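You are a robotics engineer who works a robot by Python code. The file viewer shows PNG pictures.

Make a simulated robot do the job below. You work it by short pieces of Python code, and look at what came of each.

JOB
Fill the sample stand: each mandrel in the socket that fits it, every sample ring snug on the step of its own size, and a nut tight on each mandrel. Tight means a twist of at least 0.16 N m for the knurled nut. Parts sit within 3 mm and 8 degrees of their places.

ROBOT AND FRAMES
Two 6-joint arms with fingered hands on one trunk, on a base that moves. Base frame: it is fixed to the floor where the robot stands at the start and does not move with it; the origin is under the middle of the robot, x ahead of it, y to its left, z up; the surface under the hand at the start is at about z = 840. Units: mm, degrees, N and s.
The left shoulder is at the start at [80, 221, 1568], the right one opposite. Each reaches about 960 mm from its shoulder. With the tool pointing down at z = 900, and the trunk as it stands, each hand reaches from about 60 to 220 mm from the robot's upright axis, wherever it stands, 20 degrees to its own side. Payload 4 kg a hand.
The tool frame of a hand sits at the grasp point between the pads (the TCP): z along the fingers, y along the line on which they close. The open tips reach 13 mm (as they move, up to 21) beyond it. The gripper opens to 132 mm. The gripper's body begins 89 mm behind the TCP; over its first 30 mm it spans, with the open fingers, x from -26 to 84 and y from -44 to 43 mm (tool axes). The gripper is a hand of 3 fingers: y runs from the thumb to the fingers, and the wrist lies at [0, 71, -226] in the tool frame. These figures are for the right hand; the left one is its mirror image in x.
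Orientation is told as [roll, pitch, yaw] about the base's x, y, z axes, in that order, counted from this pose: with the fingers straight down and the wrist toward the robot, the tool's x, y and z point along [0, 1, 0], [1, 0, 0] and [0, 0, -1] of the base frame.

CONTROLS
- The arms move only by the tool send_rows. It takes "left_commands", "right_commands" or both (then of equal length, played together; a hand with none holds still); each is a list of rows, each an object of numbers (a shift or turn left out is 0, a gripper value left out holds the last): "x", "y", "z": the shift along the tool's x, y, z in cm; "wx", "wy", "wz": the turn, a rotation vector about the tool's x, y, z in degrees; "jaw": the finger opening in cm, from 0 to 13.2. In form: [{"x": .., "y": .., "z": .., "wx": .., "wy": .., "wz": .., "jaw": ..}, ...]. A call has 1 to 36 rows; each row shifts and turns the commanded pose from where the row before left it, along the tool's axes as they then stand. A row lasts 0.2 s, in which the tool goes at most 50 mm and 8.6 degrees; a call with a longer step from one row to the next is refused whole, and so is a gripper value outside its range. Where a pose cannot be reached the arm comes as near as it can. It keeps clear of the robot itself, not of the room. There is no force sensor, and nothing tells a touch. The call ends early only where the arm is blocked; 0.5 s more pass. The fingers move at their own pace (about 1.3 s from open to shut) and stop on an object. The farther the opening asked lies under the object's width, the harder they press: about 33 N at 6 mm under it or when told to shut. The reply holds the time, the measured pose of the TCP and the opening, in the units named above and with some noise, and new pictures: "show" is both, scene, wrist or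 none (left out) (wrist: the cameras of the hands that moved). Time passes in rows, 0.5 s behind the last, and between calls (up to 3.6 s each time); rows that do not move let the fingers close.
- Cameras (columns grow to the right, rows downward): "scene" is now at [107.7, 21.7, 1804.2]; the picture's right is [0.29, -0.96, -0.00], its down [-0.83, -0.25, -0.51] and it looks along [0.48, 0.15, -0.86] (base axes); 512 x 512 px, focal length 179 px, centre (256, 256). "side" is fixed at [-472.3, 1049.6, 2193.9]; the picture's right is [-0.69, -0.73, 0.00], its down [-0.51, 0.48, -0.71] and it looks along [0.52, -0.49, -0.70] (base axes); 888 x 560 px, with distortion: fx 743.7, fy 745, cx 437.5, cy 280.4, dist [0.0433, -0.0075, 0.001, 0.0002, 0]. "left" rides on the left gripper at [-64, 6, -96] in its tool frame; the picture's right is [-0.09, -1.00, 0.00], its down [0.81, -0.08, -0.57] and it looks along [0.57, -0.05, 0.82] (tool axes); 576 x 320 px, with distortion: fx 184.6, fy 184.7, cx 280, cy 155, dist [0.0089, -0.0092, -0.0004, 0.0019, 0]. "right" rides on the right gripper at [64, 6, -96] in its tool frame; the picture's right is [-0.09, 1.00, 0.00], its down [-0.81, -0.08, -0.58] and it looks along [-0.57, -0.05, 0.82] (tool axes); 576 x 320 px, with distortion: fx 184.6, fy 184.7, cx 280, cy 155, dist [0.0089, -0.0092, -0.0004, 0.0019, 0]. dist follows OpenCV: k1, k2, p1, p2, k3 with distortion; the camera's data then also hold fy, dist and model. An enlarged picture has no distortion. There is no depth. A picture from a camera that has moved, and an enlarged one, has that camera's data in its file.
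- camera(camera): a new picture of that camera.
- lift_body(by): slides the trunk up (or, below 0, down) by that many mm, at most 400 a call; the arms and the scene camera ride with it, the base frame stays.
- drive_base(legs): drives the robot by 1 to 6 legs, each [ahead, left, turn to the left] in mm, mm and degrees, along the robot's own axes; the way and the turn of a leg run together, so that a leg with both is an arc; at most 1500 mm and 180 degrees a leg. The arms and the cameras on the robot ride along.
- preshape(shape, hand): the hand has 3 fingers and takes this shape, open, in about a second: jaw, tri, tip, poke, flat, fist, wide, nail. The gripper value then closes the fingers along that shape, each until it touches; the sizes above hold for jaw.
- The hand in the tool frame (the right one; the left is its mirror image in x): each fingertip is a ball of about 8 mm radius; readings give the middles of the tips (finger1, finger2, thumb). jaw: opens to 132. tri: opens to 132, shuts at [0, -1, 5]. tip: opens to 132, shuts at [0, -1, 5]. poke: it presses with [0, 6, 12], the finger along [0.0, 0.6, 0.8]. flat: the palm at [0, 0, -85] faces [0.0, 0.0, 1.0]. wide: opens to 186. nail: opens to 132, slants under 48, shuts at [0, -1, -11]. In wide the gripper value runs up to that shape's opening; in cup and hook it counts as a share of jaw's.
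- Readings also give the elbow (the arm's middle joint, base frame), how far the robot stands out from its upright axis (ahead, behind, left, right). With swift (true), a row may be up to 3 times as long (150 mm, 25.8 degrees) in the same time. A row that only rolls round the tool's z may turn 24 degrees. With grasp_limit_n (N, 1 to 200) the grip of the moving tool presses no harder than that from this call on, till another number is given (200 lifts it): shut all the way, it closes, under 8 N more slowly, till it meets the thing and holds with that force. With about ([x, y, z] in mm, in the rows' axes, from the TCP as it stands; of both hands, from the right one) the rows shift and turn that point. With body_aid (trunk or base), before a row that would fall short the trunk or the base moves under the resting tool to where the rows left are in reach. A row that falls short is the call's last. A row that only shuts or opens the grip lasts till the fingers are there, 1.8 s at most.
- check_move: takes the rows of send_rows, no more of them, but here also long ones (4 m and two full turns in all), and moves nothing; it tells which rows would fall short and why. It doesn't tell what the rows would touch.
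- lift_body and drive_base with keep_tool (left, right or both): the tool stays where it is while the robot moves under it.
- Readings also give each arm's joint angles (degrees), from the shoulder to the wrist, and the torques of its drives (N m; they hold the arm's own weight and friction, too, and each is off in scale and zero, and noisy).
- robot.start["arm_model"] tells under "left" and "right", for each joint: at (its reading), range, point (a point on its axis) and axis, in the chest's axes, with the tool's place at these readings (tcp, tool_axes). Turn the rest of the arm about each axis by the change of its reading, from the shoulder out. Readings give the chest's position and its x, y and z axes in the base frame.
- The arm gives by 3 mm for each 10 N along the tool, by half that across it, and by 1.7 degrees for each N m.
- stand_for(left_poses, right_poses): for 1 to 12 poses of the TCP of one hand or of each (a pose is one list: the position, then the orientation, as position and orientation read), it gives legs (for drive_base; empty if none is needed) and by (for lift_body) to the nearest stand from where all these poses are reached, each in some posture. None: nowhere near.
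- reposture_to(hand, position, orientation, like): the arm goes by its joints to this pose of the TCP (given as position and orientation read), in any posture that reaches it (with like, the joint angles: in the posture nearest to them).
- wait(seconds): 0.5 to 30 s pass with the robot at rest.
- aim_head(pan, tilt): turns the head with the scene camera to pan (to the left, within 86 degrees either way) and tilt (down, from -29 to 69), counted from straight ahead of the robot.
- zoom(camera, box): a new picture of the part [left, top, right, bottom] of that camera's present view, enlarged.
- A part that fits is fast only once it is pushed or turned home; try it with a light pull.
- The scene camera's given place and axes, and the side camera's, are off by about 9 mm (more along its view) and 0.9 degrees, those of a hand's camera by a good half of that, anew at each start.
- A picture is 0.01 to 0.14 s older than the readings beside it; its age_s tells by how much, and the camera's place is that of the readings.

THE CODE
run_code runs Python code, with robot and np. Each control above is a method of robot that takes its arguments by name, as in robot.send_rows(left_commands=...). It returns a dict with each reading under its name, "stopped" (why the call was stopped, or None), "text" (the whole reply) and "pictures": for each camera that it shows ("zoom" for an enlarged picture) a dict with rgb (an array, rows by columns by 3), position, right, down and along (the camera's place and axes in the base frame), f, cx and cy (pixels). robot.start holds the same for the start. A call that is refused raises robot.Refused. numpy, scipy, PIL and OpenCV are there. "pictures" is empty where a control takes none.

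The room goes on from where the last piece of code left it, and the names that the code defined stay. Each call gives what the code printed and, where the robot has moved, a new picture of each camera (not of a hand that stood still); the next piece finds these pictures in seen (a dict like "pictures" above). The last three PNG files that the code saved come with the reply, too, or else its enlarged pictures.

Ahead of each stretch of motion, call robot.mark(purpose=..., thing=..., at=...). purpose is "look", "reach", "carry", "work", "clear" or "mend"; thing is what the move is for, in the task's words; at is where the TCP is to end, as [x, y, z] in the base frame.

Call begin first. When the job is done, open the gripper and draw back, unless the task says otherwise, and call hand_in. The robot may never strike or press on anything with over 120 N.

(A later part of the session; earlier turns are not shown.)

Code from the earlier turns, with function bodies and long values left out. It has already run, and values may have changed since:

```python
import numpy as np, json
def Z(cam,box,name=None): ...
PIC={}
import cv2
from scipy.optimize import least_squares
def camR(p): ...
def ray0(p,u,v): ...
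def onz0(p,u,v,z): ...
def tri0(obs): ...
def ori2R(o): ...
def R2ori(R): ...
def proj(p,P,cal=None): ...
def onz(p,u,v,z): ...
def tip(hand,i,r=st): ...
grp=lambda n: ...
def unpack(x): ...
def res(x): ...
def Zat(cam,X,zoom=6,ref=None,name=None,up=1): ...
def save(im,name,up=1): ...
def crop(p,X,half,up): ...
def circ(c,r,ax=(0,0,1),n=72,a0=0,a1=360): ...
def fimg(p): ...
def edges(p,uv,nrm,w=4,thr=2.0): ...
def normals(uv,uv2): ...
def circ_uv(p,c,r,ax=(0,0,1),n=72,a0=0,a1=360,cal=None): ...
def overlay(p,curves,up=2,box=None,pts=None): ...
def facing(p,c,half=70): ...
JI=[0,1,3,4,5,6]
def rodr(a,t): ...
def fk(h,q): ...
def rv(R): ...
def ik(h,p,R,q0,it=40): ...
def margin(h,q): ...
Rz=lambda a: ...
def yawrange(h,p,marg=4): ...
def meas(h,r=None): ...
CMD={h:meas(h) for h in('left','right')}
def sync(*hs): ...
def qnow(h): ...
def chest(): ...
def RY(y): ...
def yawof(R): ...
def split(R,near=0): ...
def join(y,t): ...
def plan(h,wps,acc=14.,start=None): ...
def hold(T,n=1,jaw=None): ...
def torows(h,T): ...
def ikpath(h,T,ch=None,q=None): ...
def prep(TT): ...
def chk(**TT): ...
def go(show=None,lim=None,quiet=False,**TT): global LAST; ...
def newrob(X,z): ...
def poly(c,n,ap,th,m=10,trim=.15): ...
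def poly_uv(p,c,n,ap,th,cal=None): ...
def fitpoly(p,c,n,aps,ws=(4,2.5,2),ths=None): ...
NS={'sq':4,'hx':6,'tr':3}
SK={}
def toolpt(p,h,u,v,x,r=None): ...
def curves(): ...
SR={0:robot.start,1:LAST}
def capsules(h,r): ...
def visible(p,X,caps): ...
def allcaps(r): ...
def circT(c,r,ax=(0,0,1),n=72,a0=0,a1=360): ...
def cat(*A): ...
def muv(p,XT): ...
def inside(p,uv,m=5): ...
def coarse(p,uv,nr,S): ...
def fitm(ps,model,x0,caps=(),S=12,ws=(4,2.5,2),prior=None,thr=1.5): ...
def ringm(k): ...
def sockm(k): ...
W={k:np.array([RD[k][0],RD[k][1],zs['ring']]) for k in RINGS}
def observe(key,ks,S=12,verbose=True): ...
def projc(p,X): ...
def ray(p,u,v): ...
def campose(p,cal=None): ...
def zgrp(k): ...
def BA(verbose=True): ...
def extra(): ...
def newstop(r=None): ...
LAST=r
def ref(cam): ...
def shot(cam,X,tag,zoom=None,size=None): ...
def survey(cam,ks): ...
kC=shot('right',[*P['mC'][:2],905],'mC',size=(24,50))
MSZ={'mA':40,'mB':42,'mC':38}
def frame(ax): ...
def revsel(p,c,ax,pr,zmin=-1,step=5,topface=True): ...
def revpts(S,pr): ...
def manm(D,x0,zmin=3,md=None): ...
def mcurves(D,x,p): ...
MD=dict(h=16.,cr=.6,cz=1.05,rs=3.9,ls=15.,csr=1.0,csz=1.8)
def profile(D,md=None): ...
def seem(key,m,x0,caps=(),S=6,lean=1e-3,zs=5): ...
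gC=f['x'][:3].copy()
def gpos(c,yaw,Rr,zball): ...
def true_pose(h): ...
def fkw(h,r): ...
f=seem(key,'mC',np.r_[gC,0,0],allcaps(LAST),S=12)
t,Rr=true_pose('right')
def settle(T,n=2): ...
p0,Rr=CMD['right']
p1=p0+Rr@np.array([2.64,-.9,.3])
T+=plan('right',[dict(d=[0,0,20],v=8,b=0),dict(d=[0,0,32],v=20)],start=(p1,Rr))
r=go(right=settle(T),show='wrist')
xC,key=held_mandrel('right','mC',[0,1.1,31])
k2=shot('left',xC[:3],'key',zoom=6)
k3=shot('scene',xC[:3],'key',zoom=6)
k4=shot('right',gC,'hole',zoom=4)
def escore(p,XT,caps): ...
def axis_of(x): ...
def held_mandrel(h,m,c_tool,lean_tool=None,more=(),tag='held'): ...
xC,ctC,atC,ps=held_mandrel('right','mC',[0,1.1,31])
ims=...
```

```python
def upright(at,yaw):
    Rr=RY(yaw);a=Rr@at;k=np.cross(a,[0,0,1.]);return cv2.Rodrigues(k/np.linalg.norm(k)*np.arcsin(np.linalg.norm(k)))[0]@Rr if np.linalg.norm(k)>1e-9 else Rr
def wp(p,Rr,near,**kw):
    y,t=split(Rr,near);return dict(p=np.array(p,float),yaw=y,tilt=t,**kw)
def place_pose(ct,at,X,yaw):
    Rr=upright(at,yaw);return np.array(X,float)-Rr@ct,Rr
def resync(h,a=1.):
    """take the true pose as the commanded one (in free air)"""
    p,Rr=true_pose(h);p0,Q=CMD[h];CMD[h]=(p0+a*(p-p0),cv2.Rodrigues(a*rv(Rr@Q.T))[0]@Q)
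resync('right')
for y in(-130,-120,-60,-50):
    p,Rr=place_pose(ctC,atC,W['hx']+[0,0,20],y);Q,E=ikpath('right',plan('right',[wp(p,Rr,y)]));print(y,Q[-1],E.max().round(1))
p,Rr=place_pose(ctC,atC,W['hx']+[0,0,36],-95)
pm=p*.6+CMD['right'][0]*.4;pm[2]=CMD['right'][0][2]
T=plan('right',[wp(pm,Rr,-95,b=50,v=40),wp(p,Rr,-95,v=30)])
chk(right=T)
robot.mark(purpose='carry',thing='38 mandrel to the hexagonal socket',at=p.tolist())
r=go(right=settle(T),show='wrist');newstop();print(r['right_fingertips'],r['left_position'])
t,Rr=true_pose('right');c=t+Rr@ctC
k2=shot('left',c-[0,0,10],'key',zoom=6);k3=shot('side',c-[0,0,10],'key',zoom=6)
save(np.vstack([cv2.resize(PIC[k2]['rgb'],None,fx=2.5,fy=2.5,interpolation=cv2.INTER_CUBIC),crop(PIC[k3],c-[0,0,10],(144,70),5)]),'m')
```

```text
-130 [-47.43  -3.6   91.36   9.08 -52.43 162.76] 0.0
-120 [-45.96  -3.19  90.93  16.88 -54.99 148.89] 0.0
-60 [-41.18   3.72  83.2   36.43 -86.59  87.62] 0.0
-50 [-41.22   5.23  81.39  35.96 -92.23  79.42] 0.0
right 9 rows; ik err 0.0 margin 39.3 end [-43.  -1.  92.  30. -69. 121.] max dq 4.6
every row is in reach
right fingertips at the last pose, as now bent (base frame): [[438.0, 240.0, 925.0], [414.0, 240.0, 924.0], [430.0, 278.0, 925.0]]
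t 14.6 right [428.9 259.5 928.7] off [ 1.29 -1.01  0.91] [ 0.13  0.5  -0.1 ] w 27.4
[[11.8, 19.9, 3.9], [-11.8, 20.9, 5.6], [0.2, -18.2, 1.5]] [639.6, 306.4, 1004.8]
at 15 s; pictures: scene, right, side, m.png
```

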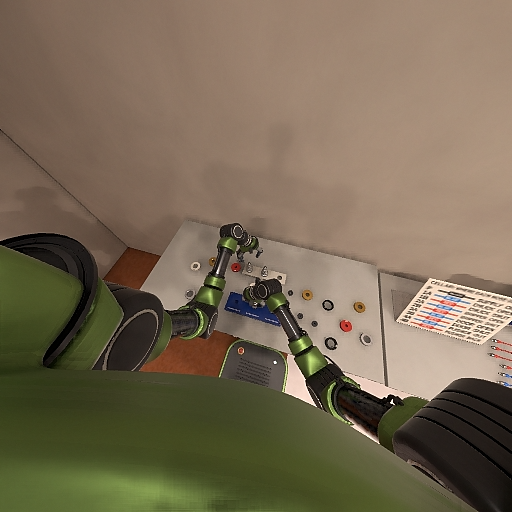

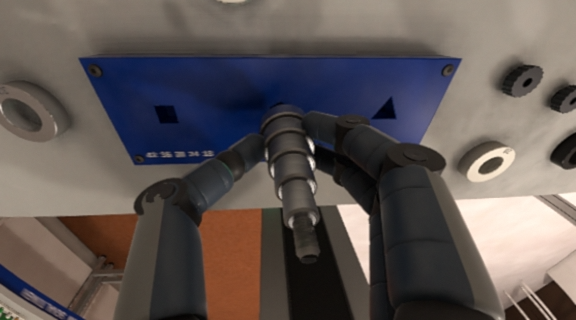

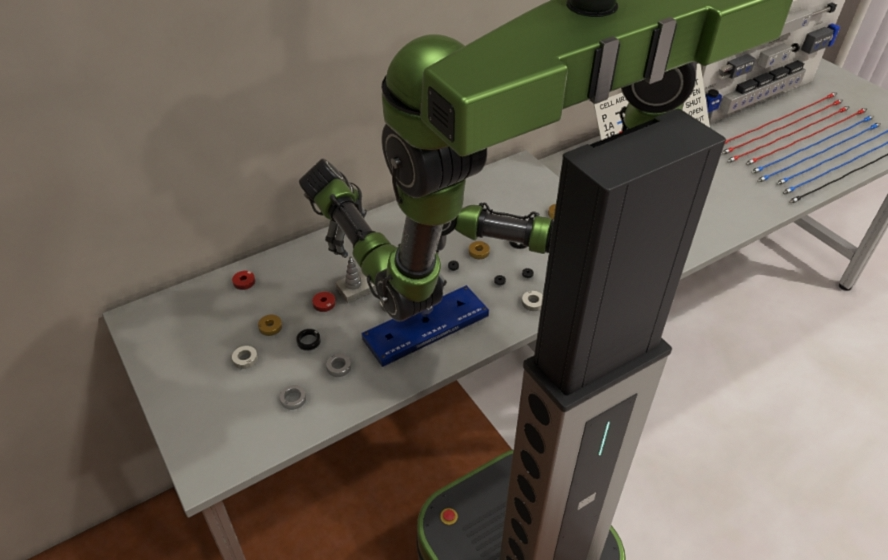

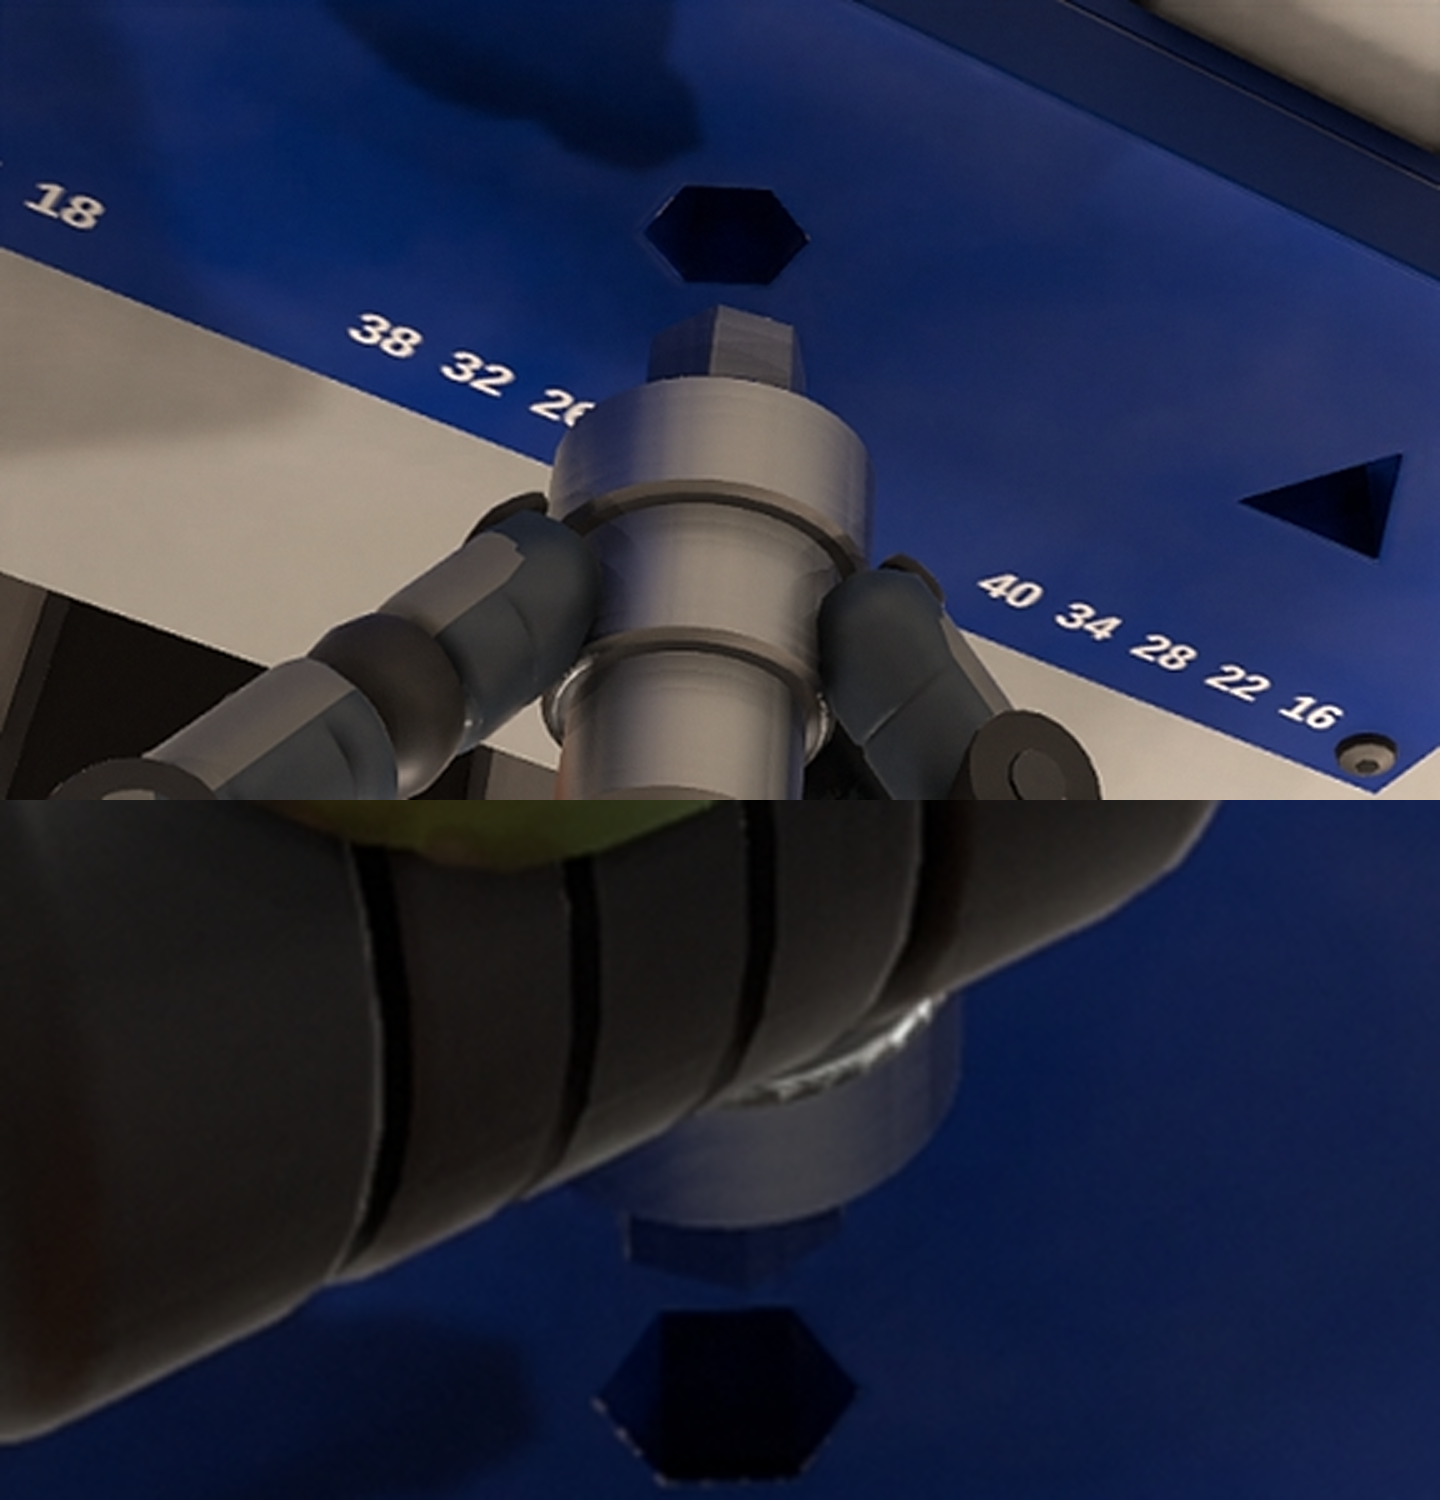

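```python
survey('right',['sq','tr',32,28,26,36,38]);survey('left',['hx','tr',26,40,16])
BA()
xC,ctC2,atC2,ps=held_mandrel('right','mC',ctC,atC)
k5=shot('left',xC[:3]+[0,0,40],'man',zoom=4.5)
f=fitm([PIC[k2],PIC[k5]],manm(38,xC,zmin=-1),xC,allcaps(LAST),S=5,prior=np.array([3,3,3,2,2]));print('left only',f['x'],f['inl'],f['n'])
xC,ctC2,atC2,ps=held_mandrel('right','mC',ctC2,atC2,more=[k2,k5])
def keym(xm,D,n,y0):
    """y = heading, length, apothem at the tip, apothem of the shank, depth where the taper starts, dx, dy"""
    F=frame(axis_of(xm));sel={}
    def pts(y):
        th,L,a2,a1,L1=y[:5];a=np.radians(th)+np.pi/n+2*np.pi*np.arange(n+1)/n;E=np.stack([np.cos(a),np.sin(a),0*a],1)/np.cos(np.pi/n)
        V0=E*a1;V1=E*a1-[0,0,L1];V2=E*a2-[0,0,L];X=[];T=[];N=[];nf=lambda i:np.array([np.cos(a[0]+np.pi/n*(2*i+1)),np.sin(a[0]+np.pi/n*(2*i+1)),0])
        for i in range(n):
            for A,B,m,ns in[(V0[i],V1[i],14,(i-1,i)),(V1[i],V2[i],6,(i-1,i)),(V2[i],V2[i+1],12,(i,i))]:
                for s in np.linspace(.1,.9,m): X.append(A+s*(B-A));T.append((B-A)/np.linalg.norm(B-A));N.append([nf(ns[0]),nf(ns[1])])
        return np.array(X)+[y[5],y[6],0],np.array(T),np.array(N)
    def m(y,p):
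        X,T,N=pts(y)
        if id(p) not in sel:
            X0,_,N0=pts(y0);o=F.T@(campose(p)[0]-xm[:3]);d=o-X0;d/=np.linalg.norm(d,axis=1)[:,None]
            hit=X0+d*(-X0[:,2]/d[:,2])[:,None]
            sel[id(p)]=(np.einsum('ijk,ik->ij',N0,d).max(1)>.03)&(np.hypot(hit[:,0],hit[:,1])>D/2+.8)
        s=sel[id(p)];return xm[:3]+X[s]@F.T,T[s]@F.T
    return m
def keyscan(p,xm,D,n,y,Ls):
    best=[]
    for th in np.arange(0,360/n,2.):
        for L in Ls:
            yy=np.r_[th,L,y[2],y[3],L-(y[1]-y[4]),y[5:]];XT=keym(xm,D,n,yy)(yy,p);best.append((escore(p,XT,()),yy))
    best.sort(key=lambda a:-a[0]);return best
b=keyscan(PIC[k2],xC,38,6,np.array([0,18,8,8.8,14,0,0.]),np.arange(15,22,.5));y=b[0][1];print([(round(s,2),q[:2]) for s,q in b[:4]])
for it in range(2):
    f=fitm([PIC[k2]],keym(xC,38,6,y),y,S=0,ws=(3,2,2),prior=np.array([10,3,1,1,2,.15,.15]),thr=.8);y=f['x'];print(y,f['inl'],f['n'],f['med'])
yC=y
save(np.vstack([overlay(PIC[k2],[keym(xC,38,6,y)(y,PIC[k2])[0],manm(38,xC,zmin=-1)(xC,PIC[k2])[0],poly(W['hx'],6,*SK['hx'][2:])[0]],5,box=[150,60,430,240]),
 overlay(PIC[k3],[keym(xC,38,6,y)(y,PIC[k3])[0],manm(38,xC,zmin=-1)(xC,PIC[k3])[0],poly(W['hx'],6,*SK['hx'][2:])[0]],5,box=[304,220,584,360])]),'m')
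print(W['hx'],SK['hx'])
```

```text
right [('sq', [-0.3, -4.9]), ('tr', [-4.6, -3.2])]
left [('hx', [-3.0, -2.0]), ('tr', [-2.7, -2.2]), (26, [-3.1, -3.2]), (40, [-6.9, -5.6]), (16, [-3.2, -4.0])]
rms 0.52 ring scale 0.9984 {'ring': (np.float64(854.42), np.float64(0.97)), 'top': (np.float64(862.82), np.float64(0.97))}
scene [-0.07 -3.89 -0.86  0.15  0.88  0.02] sd [1.02 1.04 1.59 0.05 0.05 0.07]
side [-5.94 -0.33 -4.09 -0.42 -0.27 -0.42] sd [2.21 1.24 2.7  0.03 0.06 0.06]
left [ 0.05  2.17 -1.19  0.15 -0.01  0.31] sd [0.47 0.71 0.78 0.06 0.07 0.08]
right [-2.41  0.77  3.25 -0.24  0.2  -0.2 ] sd [0.44 0.76 0.77 0.07 0.08 0.08]
('left', 0) [-0.11  0.21  0.35  0.01 -0.   -0.01]
('left', 1) [ 0.27  0.83 -0.63  0.11 -0.08 -0.13]
('left', 2) [ 0.19 -0.35  0.48 -0.    0.06  0.06]
('left', 5) [-0.42 -0.43 -0.17 -0.1   0.01  0.06]
('right', 0) [-0.23 -0.16 -0.08  0.02 -0.07  0.05]
('right', 1) [ 0.53 -0.37 -0.31 -0.01  0.    0.08]
('right', 2) [ 0.01 -0.38 -0.45  0.07 -0.02 -0.06]
('right', 3) [-0.2   0.68  0.2   0.    0.03 -0.08]
('right', 5) [-0.19 -0.02  0.59  0.01  0.01  0.04]
('scene', 0) [-0.06  0.01  0.06  0.    0.01 -0.  ]
('scene', 1) [-0.04 -0.01 -0.11  0.    0.   -0.  ]
('scene', 2) [ 0.11 -0.02  0.06 -0.01 -0.01  0.  ]
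bad [('2c_-60', 22, [1.5, 1.9, -4.8])]
held [427.01 257.34 898.67   0.46  -0.02] inl 0.84 0.32 tool [-1.81  0.35 30.69] [1.05 3.56]
left only [423.27 256.36 896.78  -0.05  -0.12] 0.8392156862745098 255
held [427.01 257.36 898.59   0.36  -0.01] inl 0.8 0.33 tool [-1.81  0.34 30.77] [0.95 3.57]
[(np.float64(3.25), array([58. , 17.5])), (np.float64(3.24), array([58., 17.])), (np.float64(3.21), array([56., 17.])), (np.float64(3.2), array([56. , 17.5]))]
[57.79 16.89  8.32  8.83 13.41 -0.01  0.02] 0.8507462686567164 67 0.19634718083671734
[57.93 16.76  8.45  8.83 13.1  -0.01  0.02] 0.8484848484848485 66 0.16498256849484053
[425.92 259.29 862.82] [427.36 258.03   9.09  19.26]
at 15 s; pictures: m.png
```

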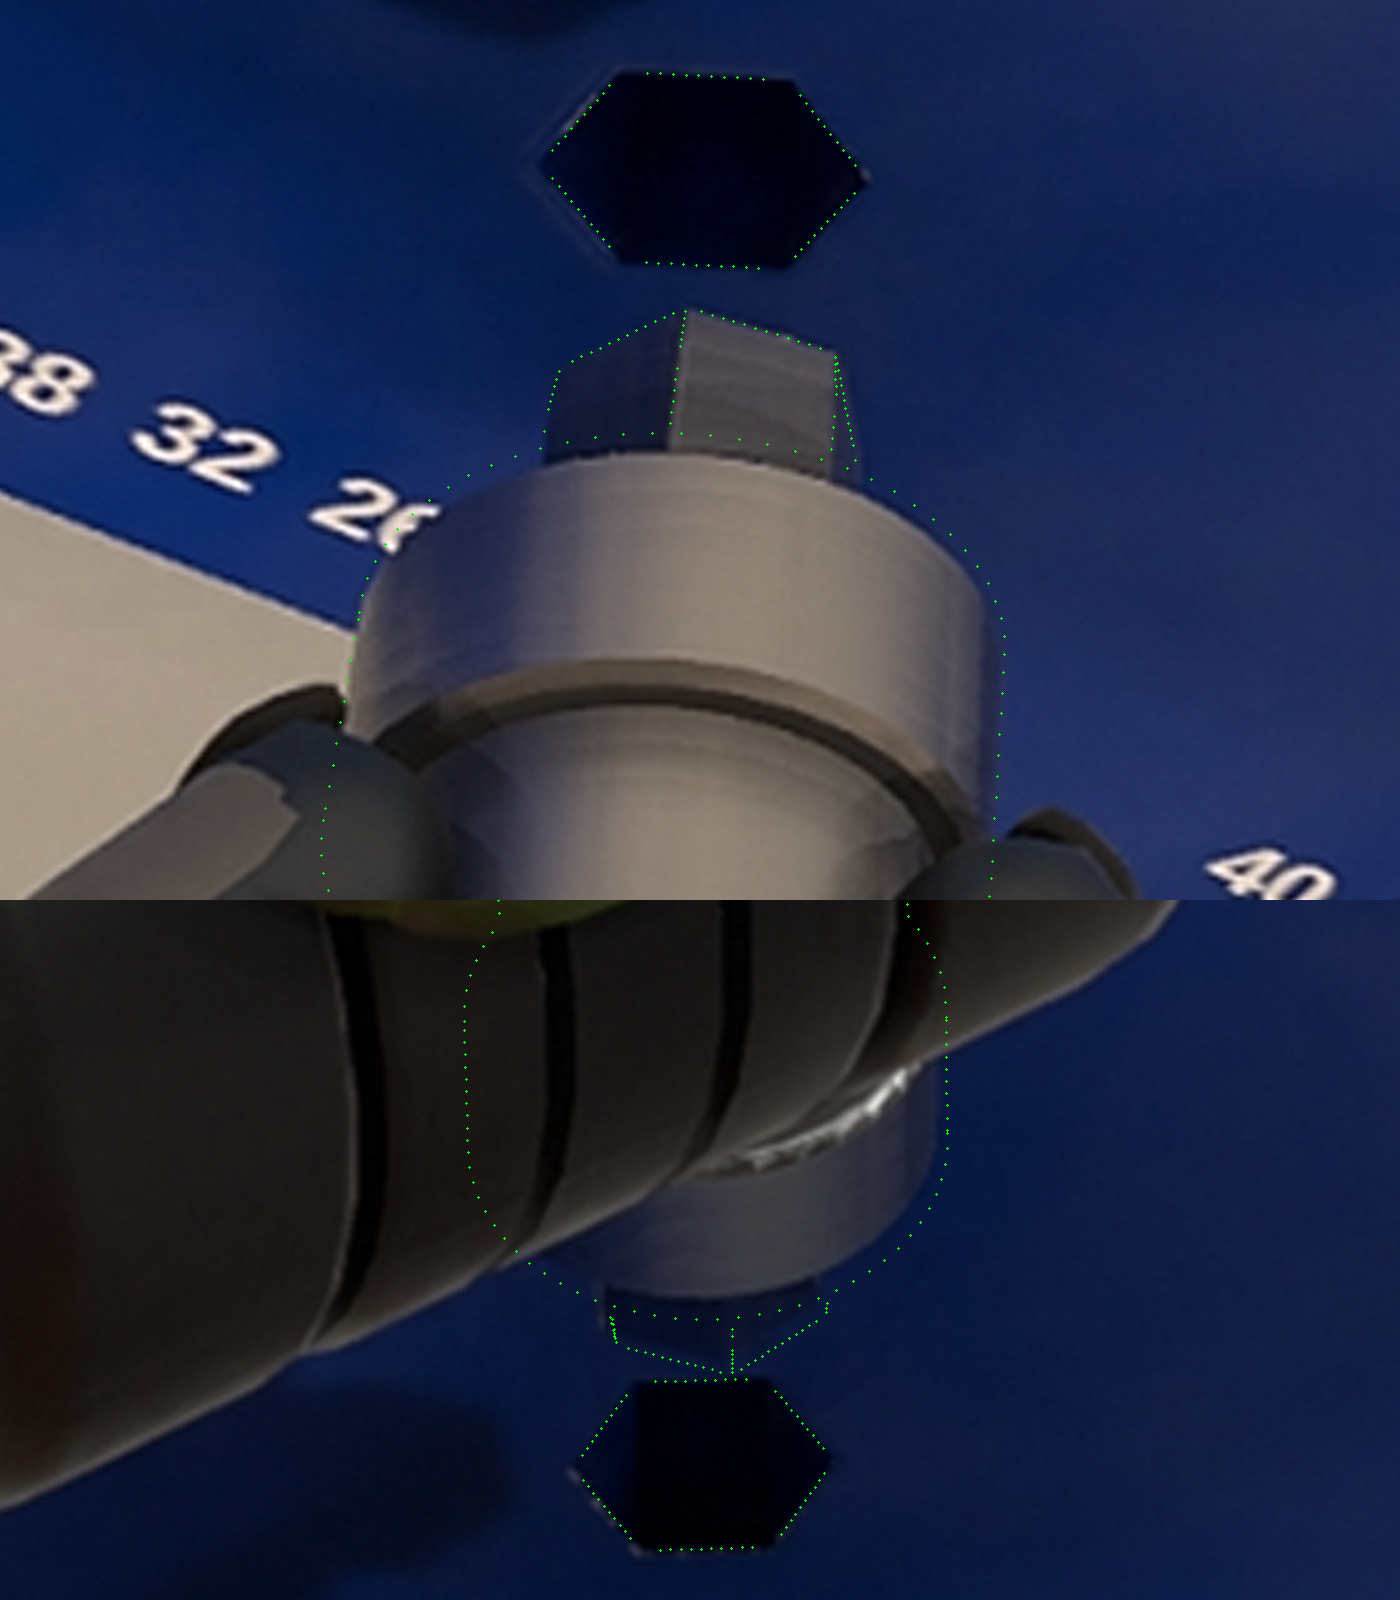

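```python
t,Rr=true_pose('right');ax=Rr@atC;x1=np.r_[t+Rr@ctC,np.degrees(ax[:2]/ax[2])];print('from first in-hand fit',x1)
def manbase(D,x0,zmax=16):
    """contour of the lowest step only"""
    mm=manm(D,x0,zmin=-1);sel={}
    def m(x,p):
        X,T=mm(x,p)
        if id(p) not in sel: sel[id(p)]=(mm(np.array(x0),p)[0]-x0[:3])@axis_of(x0)<zmax
        return X[sel[id(p)]],T[sel[id(p)]]
    return m
x=x1
for it in range(2):
    f=fitm([PIC[k2],PIC[k3]],manbase(38,x,12),x,(),S=0,ws=(3,2,2),prior=np.array([3,3,3,1e-3,1e-3]),thr=1);x=f['x'];print('left+side',x,f['inl'],f['n'],np.sqrt(np.diag(np.linalg.inv(f['J'].T@f['J']))))
xls=x
for p in ps:
    f=fitm(p,manm(38,x1,zmin=-1),x1,allcaps(LAST),S=0,ws=(3,2,2),prior=np.array([3,3,3,2,2]));print('right',f['x'],f['inl'],f['n'])
f=fitm(ps+[PIC[k2],PIC[k5]],manm(38,x1,zmin=-1),x1,allcaps(LAST),S=0,ws=(3,2,2),prior=np.array([3,3,3,2,2]));print('all',f['x'],f['inl'],f['n']);xa=f['x']
ims=[overlay(p,[manm(38,xa,zmin=-1)(xa,p)[0]],1.5) for p in ps[1:]+[PIC[k2],PIC[k5]]]
save(np.vstack([np.hstack(ims[:2]),np.hstack(ims[2:])]),'m')
for xm in(xls,xa):
  for pp in([PIC[k2]],[PIC[k2],PIC[k3]]):
    y=np.array([57,18.5,8.4,8.83,15,0,0])
    for it in range(2):
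        f=fitm(pp,keym(xm,38,6,y),y,S=3 if it==0 else 0,ws=(3,2,2),prior=np.array([10,3,1,1,2,.4,.4]),thr=.6);y=f['x']
    print(y,f['inl'].round(2),f['n'],f['med'].round(2))
```

```text
from first in-hand fit [426.76 258.06 900.67   0.51  -0.14]
left+side [427.73 257.62 900.63   0.51  -0.14] 0.9770114942528736 87 [0.08 0.08 0.08 0.   0.  ]
left+side [427.73 257.61 900.63   0.51  -0.14] 0.9540229885057471 87 [0.08 0.08 0.08 0.   0.  ]
right [426.95 257.2  898.01  -0.85   0.17] 0.7989690721649485 194
right [427.64 257.27 900.28  -0.56   1.18] 0.8070175438596491 57
right [427.47 258.01 898.9   -2.59  -0.28] 0.6024096385542169 83
right [422.82 256.46 896.25  -0.68  -1.15] 0.765625 64
right [423.97 256.58 897.54   0.69   0.08] 0.8263157894736842 190
all [427.08 257.4  899.5    0.19  -0.05] 0.6658739595719382 841
Traceback (most recent call last):
  File "code29", line 19, in <module>
    save(np.vstack([np.hstack(ims[:2]),np.hstack(ims[2:])]),'m')
         ~~~~~~~~~^^^^^^^^^^^^^^^^^^^^^^^^^^^^^^^^^^^^^^^^^
ValueError: all the input array dimensions except for the concatenation axis must match exactly, but along dimension 1, the array at index 0 has size 1728 and the array at index 1 has size 3456
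at 15 s; pictures: none, as the robot has not moved
```

```python
def anchor(key,ks,S=4):
    """copy of a picture, shifted so that these sockets lie where the map has them"""
    p=dict(PIC[key]);caps=allcaps(SR[p['stop']]);XT=cat(*[sockm(k)(W[k],p) for k in ks]);d=np.zeros(2)
    uv,nr=muv(p,XT);vis=inside(p,uv)&visible(p,XT[0],caps);d=coarse(p,uv[vis],nr[vis],S)
    for w in(3,2,2):
        e,ok,g=edges(p,uv+d,nr,w,.8);ok&=vis
        s=least_squares(lambda a:(((uv+a[:2]-e)*nr).sum(1)+a[2])[ok],np.r_[d,0],loss='cauchy',f_scale=.4);d=s.x[:2]
    print('anchor',key,s.x,ok.sum());p['cx']+=d[0];p['cy']+=d[1];return p
aL=anchor(k2,['hx']);aS=anchor(k3,['hx'])
def footkey(D,n,z0,zmax=14):
    """z = base centre(3), lean(2), heading, length, tip apothem, shank apothem, taper start, radius error"""
    mb=manbase(D,z0[:5],zmax);sel={}
    def m(z,p):
        F=frame(axis_of(z));F0=frame(axis_of(z0))
        if id(p) not in sel: sel[id(p)]=keym(z0[:5],D,n,np.r_[z0[5:10],0,0])
        X,T=sel[id(p)](np.r_[z[5:10],0,0],p);X=(X-z0[:3])@F0@F.T+z[:3];T=T@F0@F.T
        A,B=mb(z[:5],p);rad=(A-z[:3])-np.outer((A-z[:3])@F[:,2],F[:,2]);A=A+z[10]*rad/np.linalg.norm(rad,axis=1)[:,None]
        return np.vstack([A,X]),np.vstack([B,T])
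    return m
z=np.r_[xls,57,18.5,8.4,8.83,15,0]
for it in range(3):
    f=fitm([aL,aS],footkey(38,6,z),z,(),S=0,ws=(3,2,2) if it==0 else (2,1.5),prior=np.r_[3,3,3,1e-3,1e-3,10,3,1,1,2,.3],thr=.7);z=f['x'];print(z,f['inl'].round(2),f['n'],f['med'].round(2))
print('sd',.3*np.sqrt(np.diag(np.linalg.inv(f['J'].T@f['J']))));zC=z
def boxat(p,X,hw,hh): u,v=proj(p,np.array(X,float));return [int(u)-hw,int(v)-hh,int(u)+hw,int(v)+hh]
def bright(p,g=1.6): q=dict(p);q['rgb']=(255*(p['rgb']/255.)**(1/g)).astype(np.uint8);return q
ims=[overlay(bright(p),[footkey(38,6,z)(z,p)[0],sockm('hx')(W['hx'],p)[0]],up,box=boxat(p,z[:3]-[0,0,12],hw,hw)) for p,up,hw in[(aL,4,105),(aS,6,70)]]
ims2=[overlay(p,[manm(38,z[:5],zmin=-1)(z[:5],p)[0]],1.5)[:,:840] for p in ps[1:3]]
save(np.vstack([np.hstack(ims),np.hstack(ims2)]),'m')
```

```text
anchor 5l_key [ 0.15  0.16 -0.29] 72
anchor 5s_key [-0.05 -0.1  -0.12] 72
[427.77 257.67 900.48   0.51  -0.14  57.3   18.34   8.08   8.78  15.14  -0.13] 0.92 224 0.25
[427.78 257.66 900.46   0.51  -0.14  57.4   18.3    8.1    8.77  15.21  -0.14] 0.94 222 0.26
[427.78 257.66 900.46   0.51  -0.14  57.4   18.29   8.1    8.76  15.26  -0.14] 0.94 222 0.26
sd [0.02 0.01 0.03 0.   0.   0.14 0.06 0.04 0.04 0.24 0.02]
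at 15 s; pictures: m.png
```

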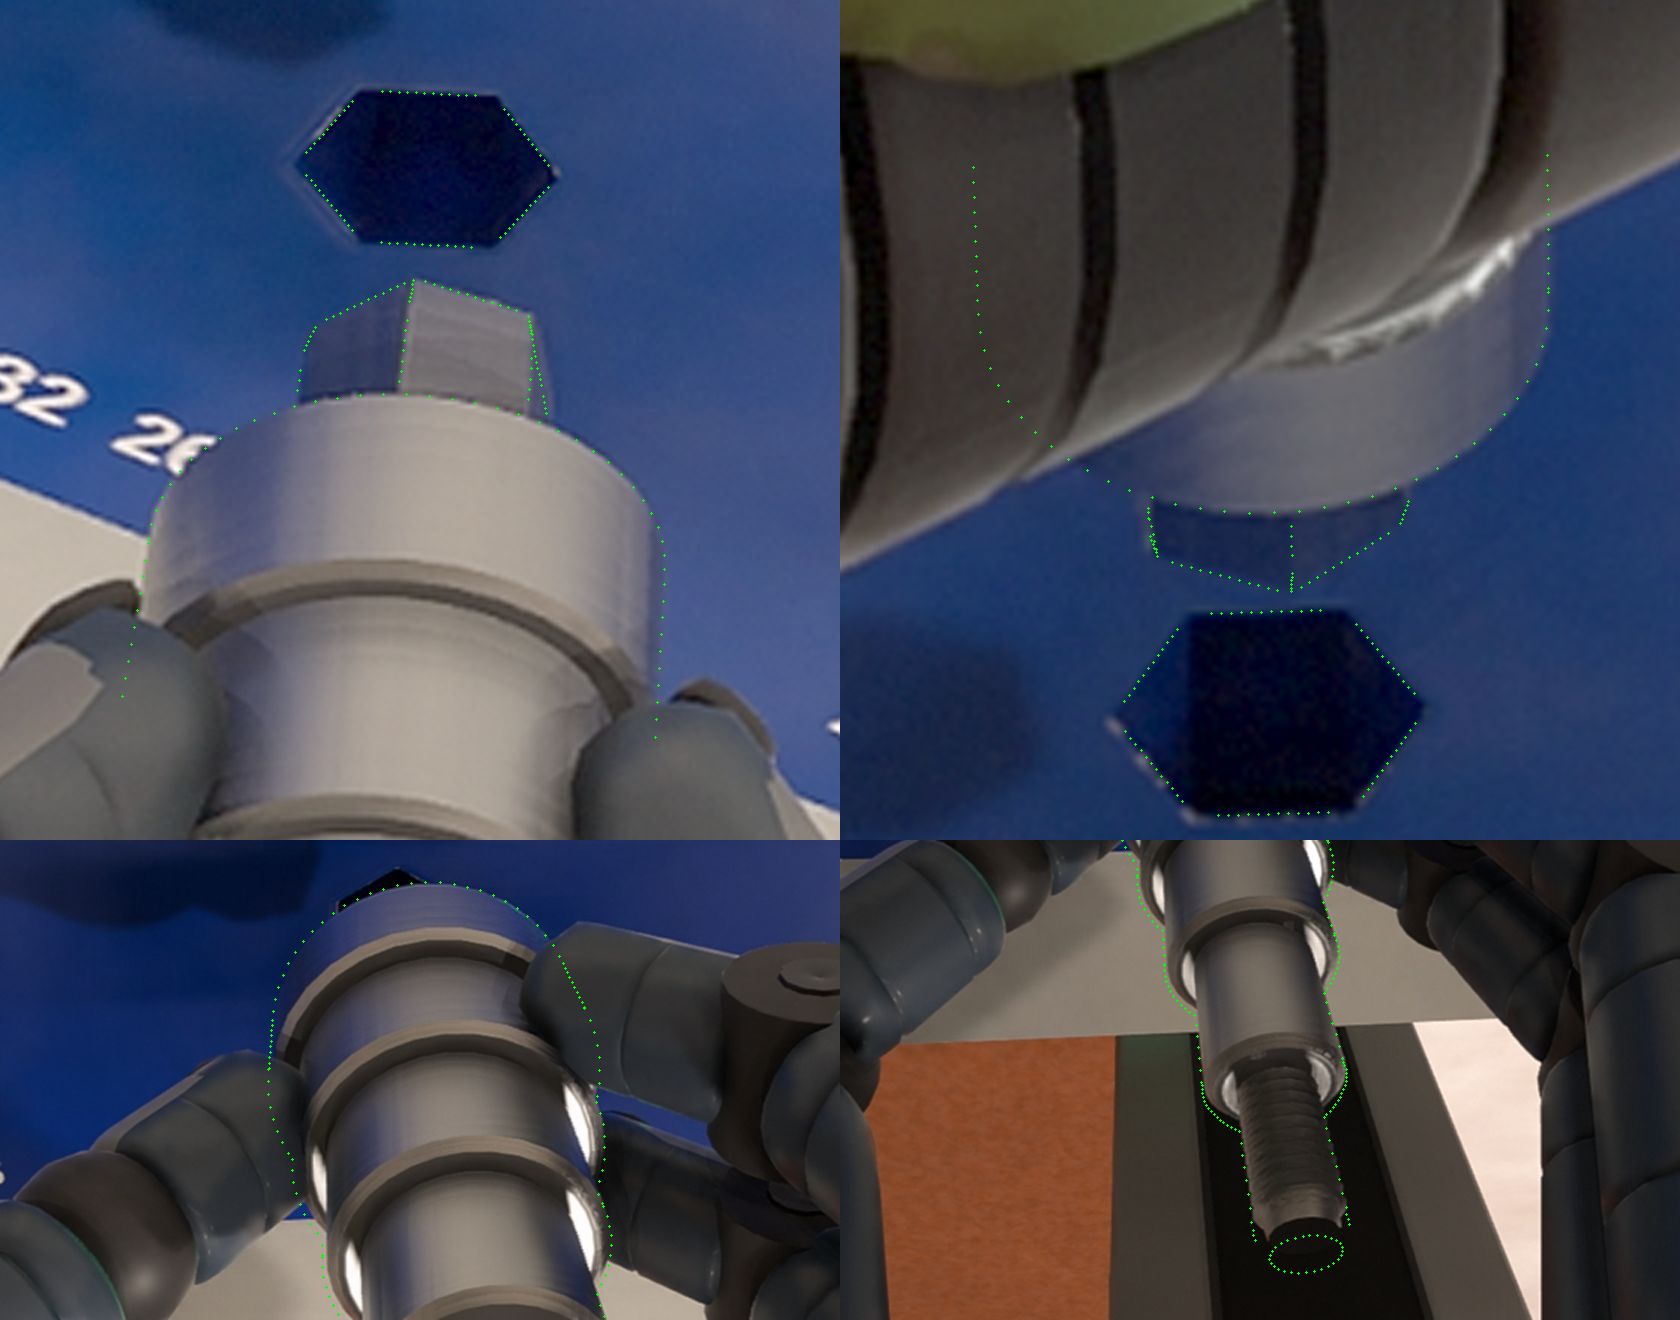

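```python
def rowang(): d=W['sq']-W['tr'];return np.degrees(np.arctan2(d[1],d[0]))
print(rowang())
for k,o in dict(sq=0,hx=-60,tr=-30).items(): SK[k][3]=rowang()+o
def inhand(h,x):
    t,Rr=true_pose(h);return Rr.T@(x[:3]-t),Rr.T@axis_of(x)
def lean_fit(h,m,z,pics):
    x=z[:5].copy()
    for it in range(2):
        f=fitm(pics,manm(MSZ[m],x,zmin=-1),x,allcaps(LAST),S=0,ws=(5,3,2),prior=np.array([.01,.01,.01,2,2]));x=f['x']
    print('lean',x,f['inl'].round(2),f['n']);return x
xC=lean_fit('right','mC',zC,ps[:3]+[PIC[k5]]);ctC,atC=inhand('right',xC);print(ctC,np.degrees(atC[:2]))
def keyvec(h,z):
    return true_pose(h)[1].T@frame(axis_of(z))@np.array([np.cos(np.radians(z[5])),np.sin(np.radians(z[5])),0])
kvC=keyvec('right',zC)
def yaw_for(at,kv,sock,near):
    n=NS[sock];y=near
    for i in range(3):
        v=upright(at,y)@kv;d=(SK[sock][3]-np.degrees(np.arctan2(v[1],v[0]))+180/n)%(360/n)-180/n;y+=d
    return y
yH=yaw_for(atC,kvC,'hx',-90);print(yH)
resync('right')
p,Rr=place_pose(ctC,atC,W['hx']+[0,0,18.3+3],yH)
T=plan('right',[wp(p,Rr,yH,v=30)])
robot.mark(purpose='carry',thing='38 mandrel to the hexagonal socket',at=p.tolist())
r=go(right=settle(T));newstop();print(r['right_fingertips'],r['left_position'])
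def predict(h,ct,at,kv):
    t,Rr=true_pose(h);ax=Rr@at;x=np.r_[t+Rr@ct,np.degrees(ax[:2]/ax[2])];v=frame(ax).T@Rr@kv;return np.r_[x,np.degrees(np.arctan2(v[1],v[0]))]
z=np.r_[predict('right',ctC,atC,kvC),zC[6:]];print('by readings',z[:3]-W['hx'],z[3:6])
k2=shot('left',W['hx']*.7+W['tr']*.3,'key',zoom=6);k3=shot('side',W['hx'],'key',zoom=6)
aL=anchor(k2,['tr']);aS=anchor(k3,['sq','tr'])
for it in range(3):
    f=fitm([aL,aS],footkey(38,6,z),z,(),S=4 if it==0 else 0,ws=(3,2,2) if it==0 else (2,1.5),prior=np.r_[3,3,3,1e-3,1e-3,3,[.01]*5],thr=.7);z=f['x'];print(z[:3]-W['hx'],z[3:6],f['inl'].round(2),f['n'],f['med'].round(2))
ims=[overlay(bright(p),[footkey(38,6,z)(z,p)[0],sockm('hx')(W['hx'],p)[0]],up,box=boxat(p,z[:3]-[0,0,8],hw,hw)) for p,up,hw in[(aL,4,105),(aS,6,70)]]
save(np.hstack(ims),'m')
```

```text
79.19104814938329
lean [427.77 257.66 900.45   1.95  -0.18] 0.48 581
[-1.07  0.08 28.9 ] [2.55 3.59]
-73.31580593269372
t 16.2 right [424.3 261.7 911.6] off [-0.87  0.66 -1.38] [ 0.12 -0.43 -0.08] w 27.4
[[11.8, 19.9, 3.9], [-11.8, 20.9, 5.6], [0.2, -18.2, 1.5]] [639.4, 306.5, 1004.9]
by readings [-0.66  0.72 19.93] [-0.43 -0.12 79.11]
anchor 6l_key [-1.66 -1.63 -0.41] 36
anchor 6s_key [ 0.05 -0.08  0.  ] 84
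[-0.35  0.86 21.24] [-0.43 -0.12 78.84] 0.8 229 0.58
[-0.36  0.87 21.24] [-0.43 -0.12 78.82] 0.9 228 0.48
[-0.36  0.87 21.24] [-0.43 -0.12 78.81] 0.9 228 0.48
at 16 s; pictures: scene, right, side, m.png
```

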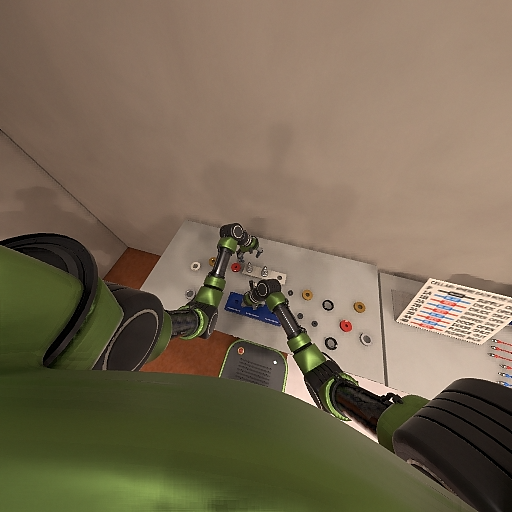

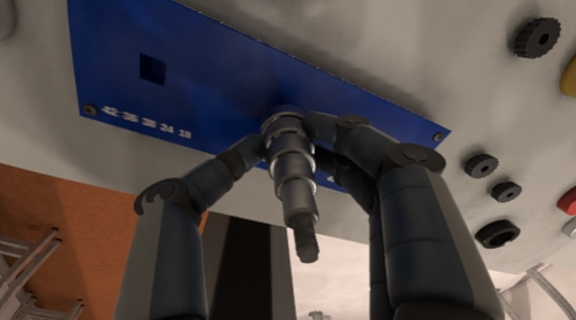

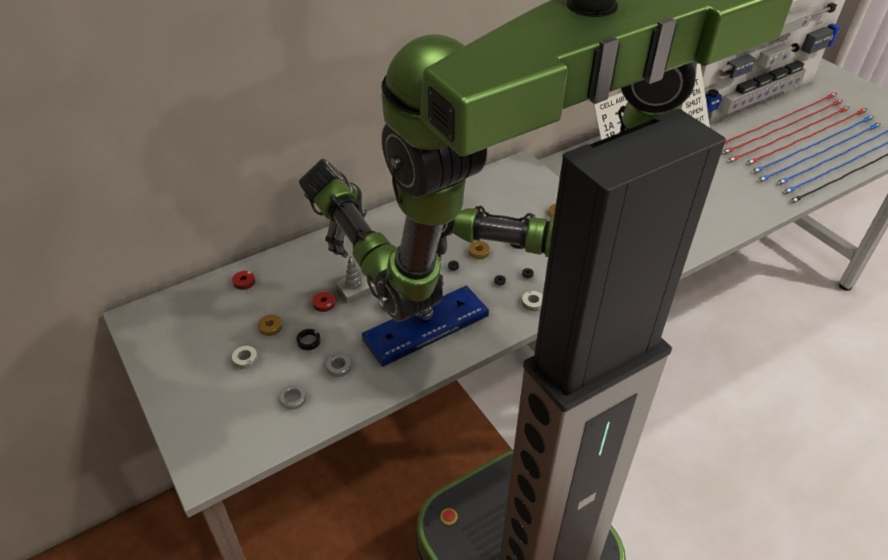

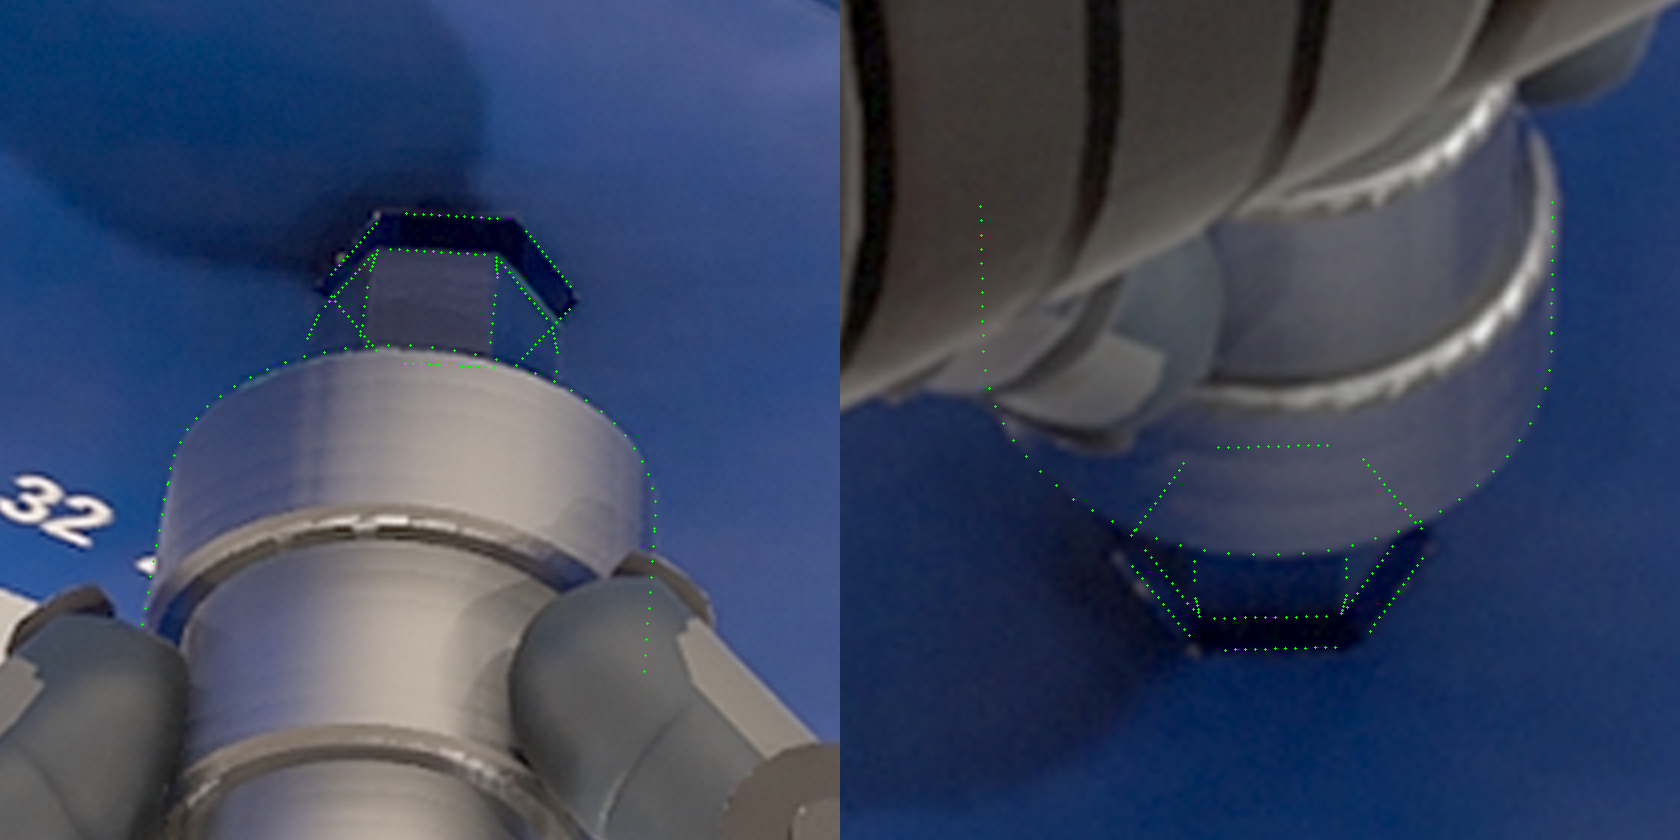

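```python
MD['dr']=-.12
def profile(D,md=None):
    m=md or MD;pr=[]
    for i in range(5):
        r=D/2-3*i+m['dr'];z=m['h']*i;pr+=[(r,z),(r,z+m['h']-m['cz']),(r-m['cr'],z+m['h'])]
    z=5*m['h'];pr+=[(m['rs'],z),(m['rs'],z+m['ls']-m['csz']),(m['rs']-m['csr'],z+m['ls'])]
    return np.array(pr)
zC=z.copy();zC[10]=0
k5=shot('left',z[:3]+[0,0,45],'man',zoom=5);k6=shot('scene',z[:3]+[0,0,30],'man',zoom=6)
q=dict(PIC[k5]);q['cx']+=-1.66*q['f']/aL['f'];q['cy']+=-1.63*q['f']/aL['f'];aL5=q
pr_=[PIC[shot('right',z[:3]+[0,0,zz],'h%d'%zz,size=sz)] for zz,sz in[(47,(23,52)),(14,(21,16)),(80,(11,17))]]
for l0 in(-.4,-1.5,-2.5):
    x=np.r_[z[:3],l0,-.3]
    f=fitm([aL5],manm(38,x,zmin=-1),x,allcaps(LAST),S=0,ws=(4,3,2),prior=np.array([.02,.02,.02,3,3]));print('left',f['x'][3:],f['inl'].round(2),f['n'])
    f=fitm(pr_,manm(38,x,zmin=-1),x,allcaps(LAST),S=0,ws=(5,3,2),prior=np.array([3,3,3,3,3]));print('right',f['x'][:3]-W['hx'],f['x'][3:],f['inl'].round(2),f['n'],inhand('right',f['x'])[0],np.degrees(inhand('right',f['x'])[1][:2]))
x=f['x'];xl=np.r_[z[:3],-1.9,-.5]
ims=[overlay(bright(p),[manm(38,a,zmin=-1)(a,p)[0]],1.5) for p,a in[(aL5,xl),(pr_[0],x),(pr_[1],x),(pr_[2],x)]]
save(np.vstack([np.hstack(ims[:2]),np.hstack(ims[2:])]),'m')
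```

```text
left [ 0.19 -0.09] 0.78 223
right [-0.95  0.7  20.28] [-1.55 -0.44] 0.84 415 [-1.33  0.04 28.52] [1.38 3.58]
left [ 0.18 -0.09] 0.78 230
right [-0.95  0.71 20.3 ] [-1.53 -0.43] 0.84 425 [-1.33  0.04 28.5 ] [1.4  3.57]
left [ 0.2  -0.09] 0.78 227
right [-1.07  0.78 20.  ] [-1.79 -0.6 ] 0.82 428 [-1.44 -0.08 28.79] [1.11 3.66]
at 16 s; pictures: m.png
```

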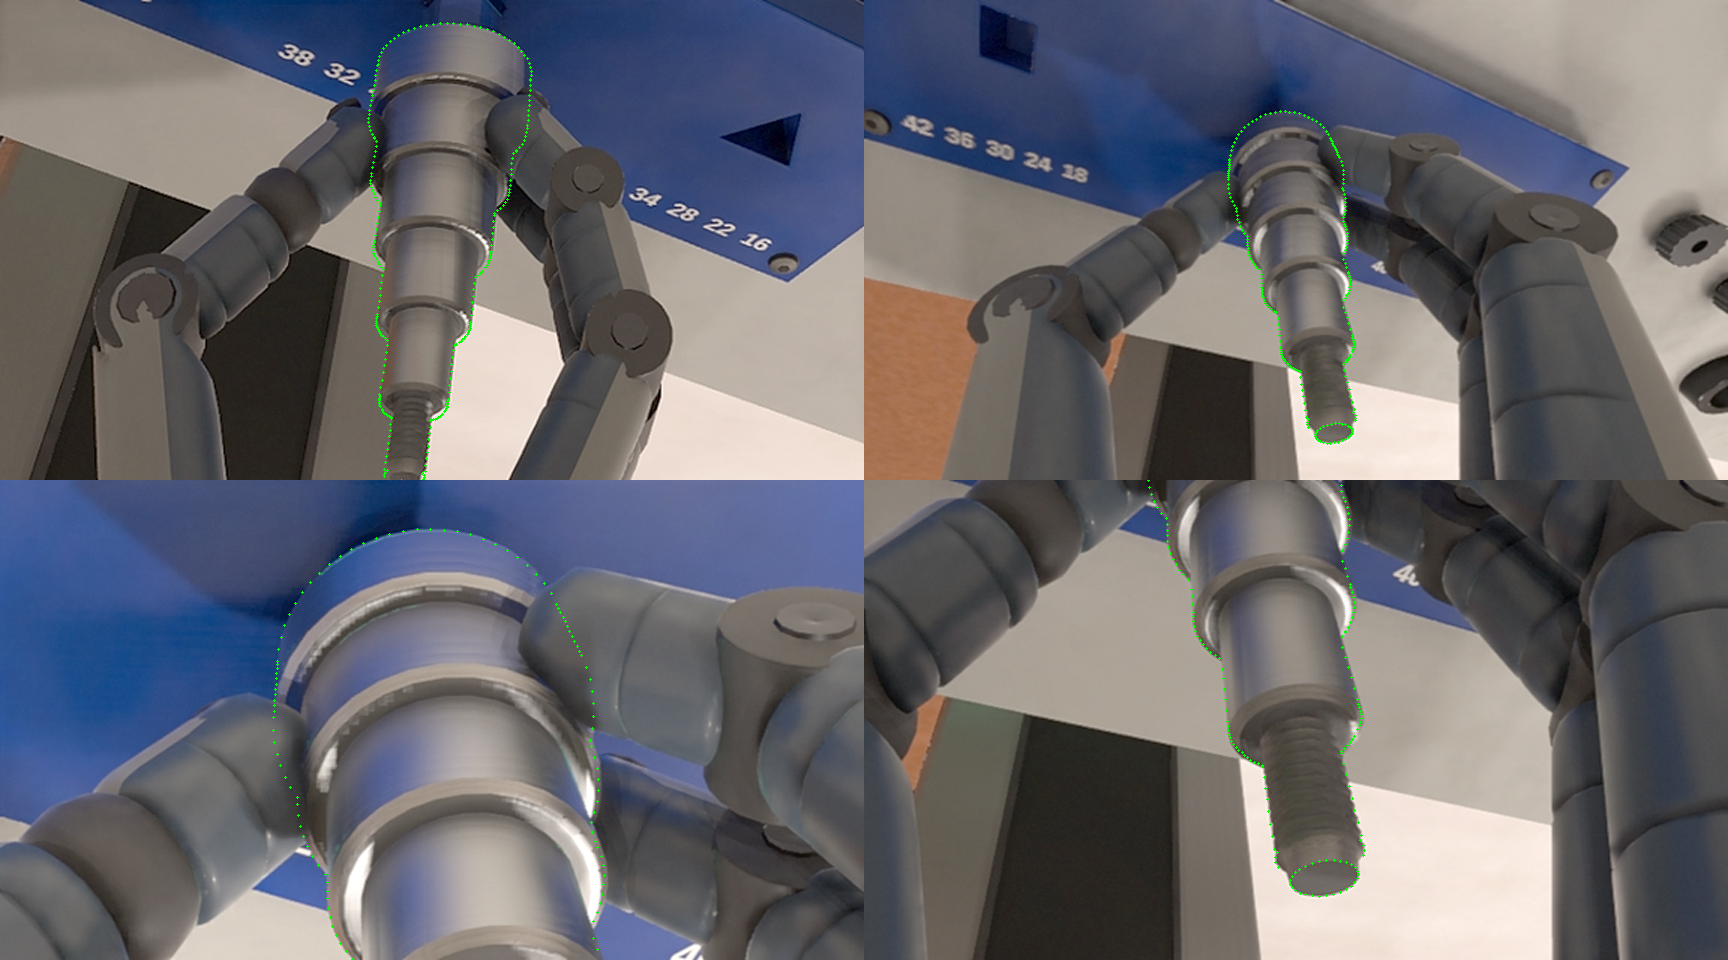

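```python
z=zC.copy();z[3:5]=[-1.5,-.4]
f=fitm([aL,aS],footkey(38,6,z),z,(),S=0,ws=(2,2,1.5),prior=np.r_[3,3,3,1e-3,1e-3,3,[.01]*5],thr=.7);z=f['x'];print(z[:3]-W['hx'],z[3:6],f['inl'].round(2),f['med'].round(2))
def corrected(h,z,sock,height):
    """commanded pose that moves the measured mandrel z upright over the socket with its foot at that height"""
    ax=axis_of(z);k=np.cross(ax,[0,0,1.]);n=NS[sock];d=(SK[sock][3]-z[5]+180/n)%(360/n)-180/n
    Dm=Rz(d)@cv2.Rodrigues(k)[0];p,Rr=CMD[h];t=true_pose(h)[0]
    return p+(W[sock]+[0,0,height]+Dm@(t-z[:3])-t),Dm@Rr
p1,R1=corrected('right',z,'hx',20.3);print(p1-CMD['right'][0])
T=[(p1,R1,None),(p1-[0,0,.7],R1,None)]+[(p1-[0,0,d],R1,None) for d in(2.5,4.5,7,9)]
robot.mark(purpose='carry',thing='38 mandrel into the hexagonal socket',at=T[-1][0].tolist())
r=go(right=T);newstop();print(r['right_fingertips'],r['right_joint torques'])
k2=shot('left',W['hx']+[0,0,20],'key',zoom=6);save(bright(PIC[k2])['rgb'],'m',2)
```

```text
[-0.29  0.86 21.25] [-1.5 -0.4 78.8] 0.92 0.42
[ 1.   -0.68 -0.94]
t 17.9 right [425.2 263.3 902. ] off [-0.97  2.93 -1.04] [-0.18 -0.27  0.22] w 27.6
[[11.8, 19.9, 3.9], [-11.9, 21.4, 4.0], [0.2, -18.2, 1.5]] [1.83, 9.37, -0.02, 7.46, -0.11, 0.08, -0.21]
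at 18 s; pictures: scene, right, side, m.png
```

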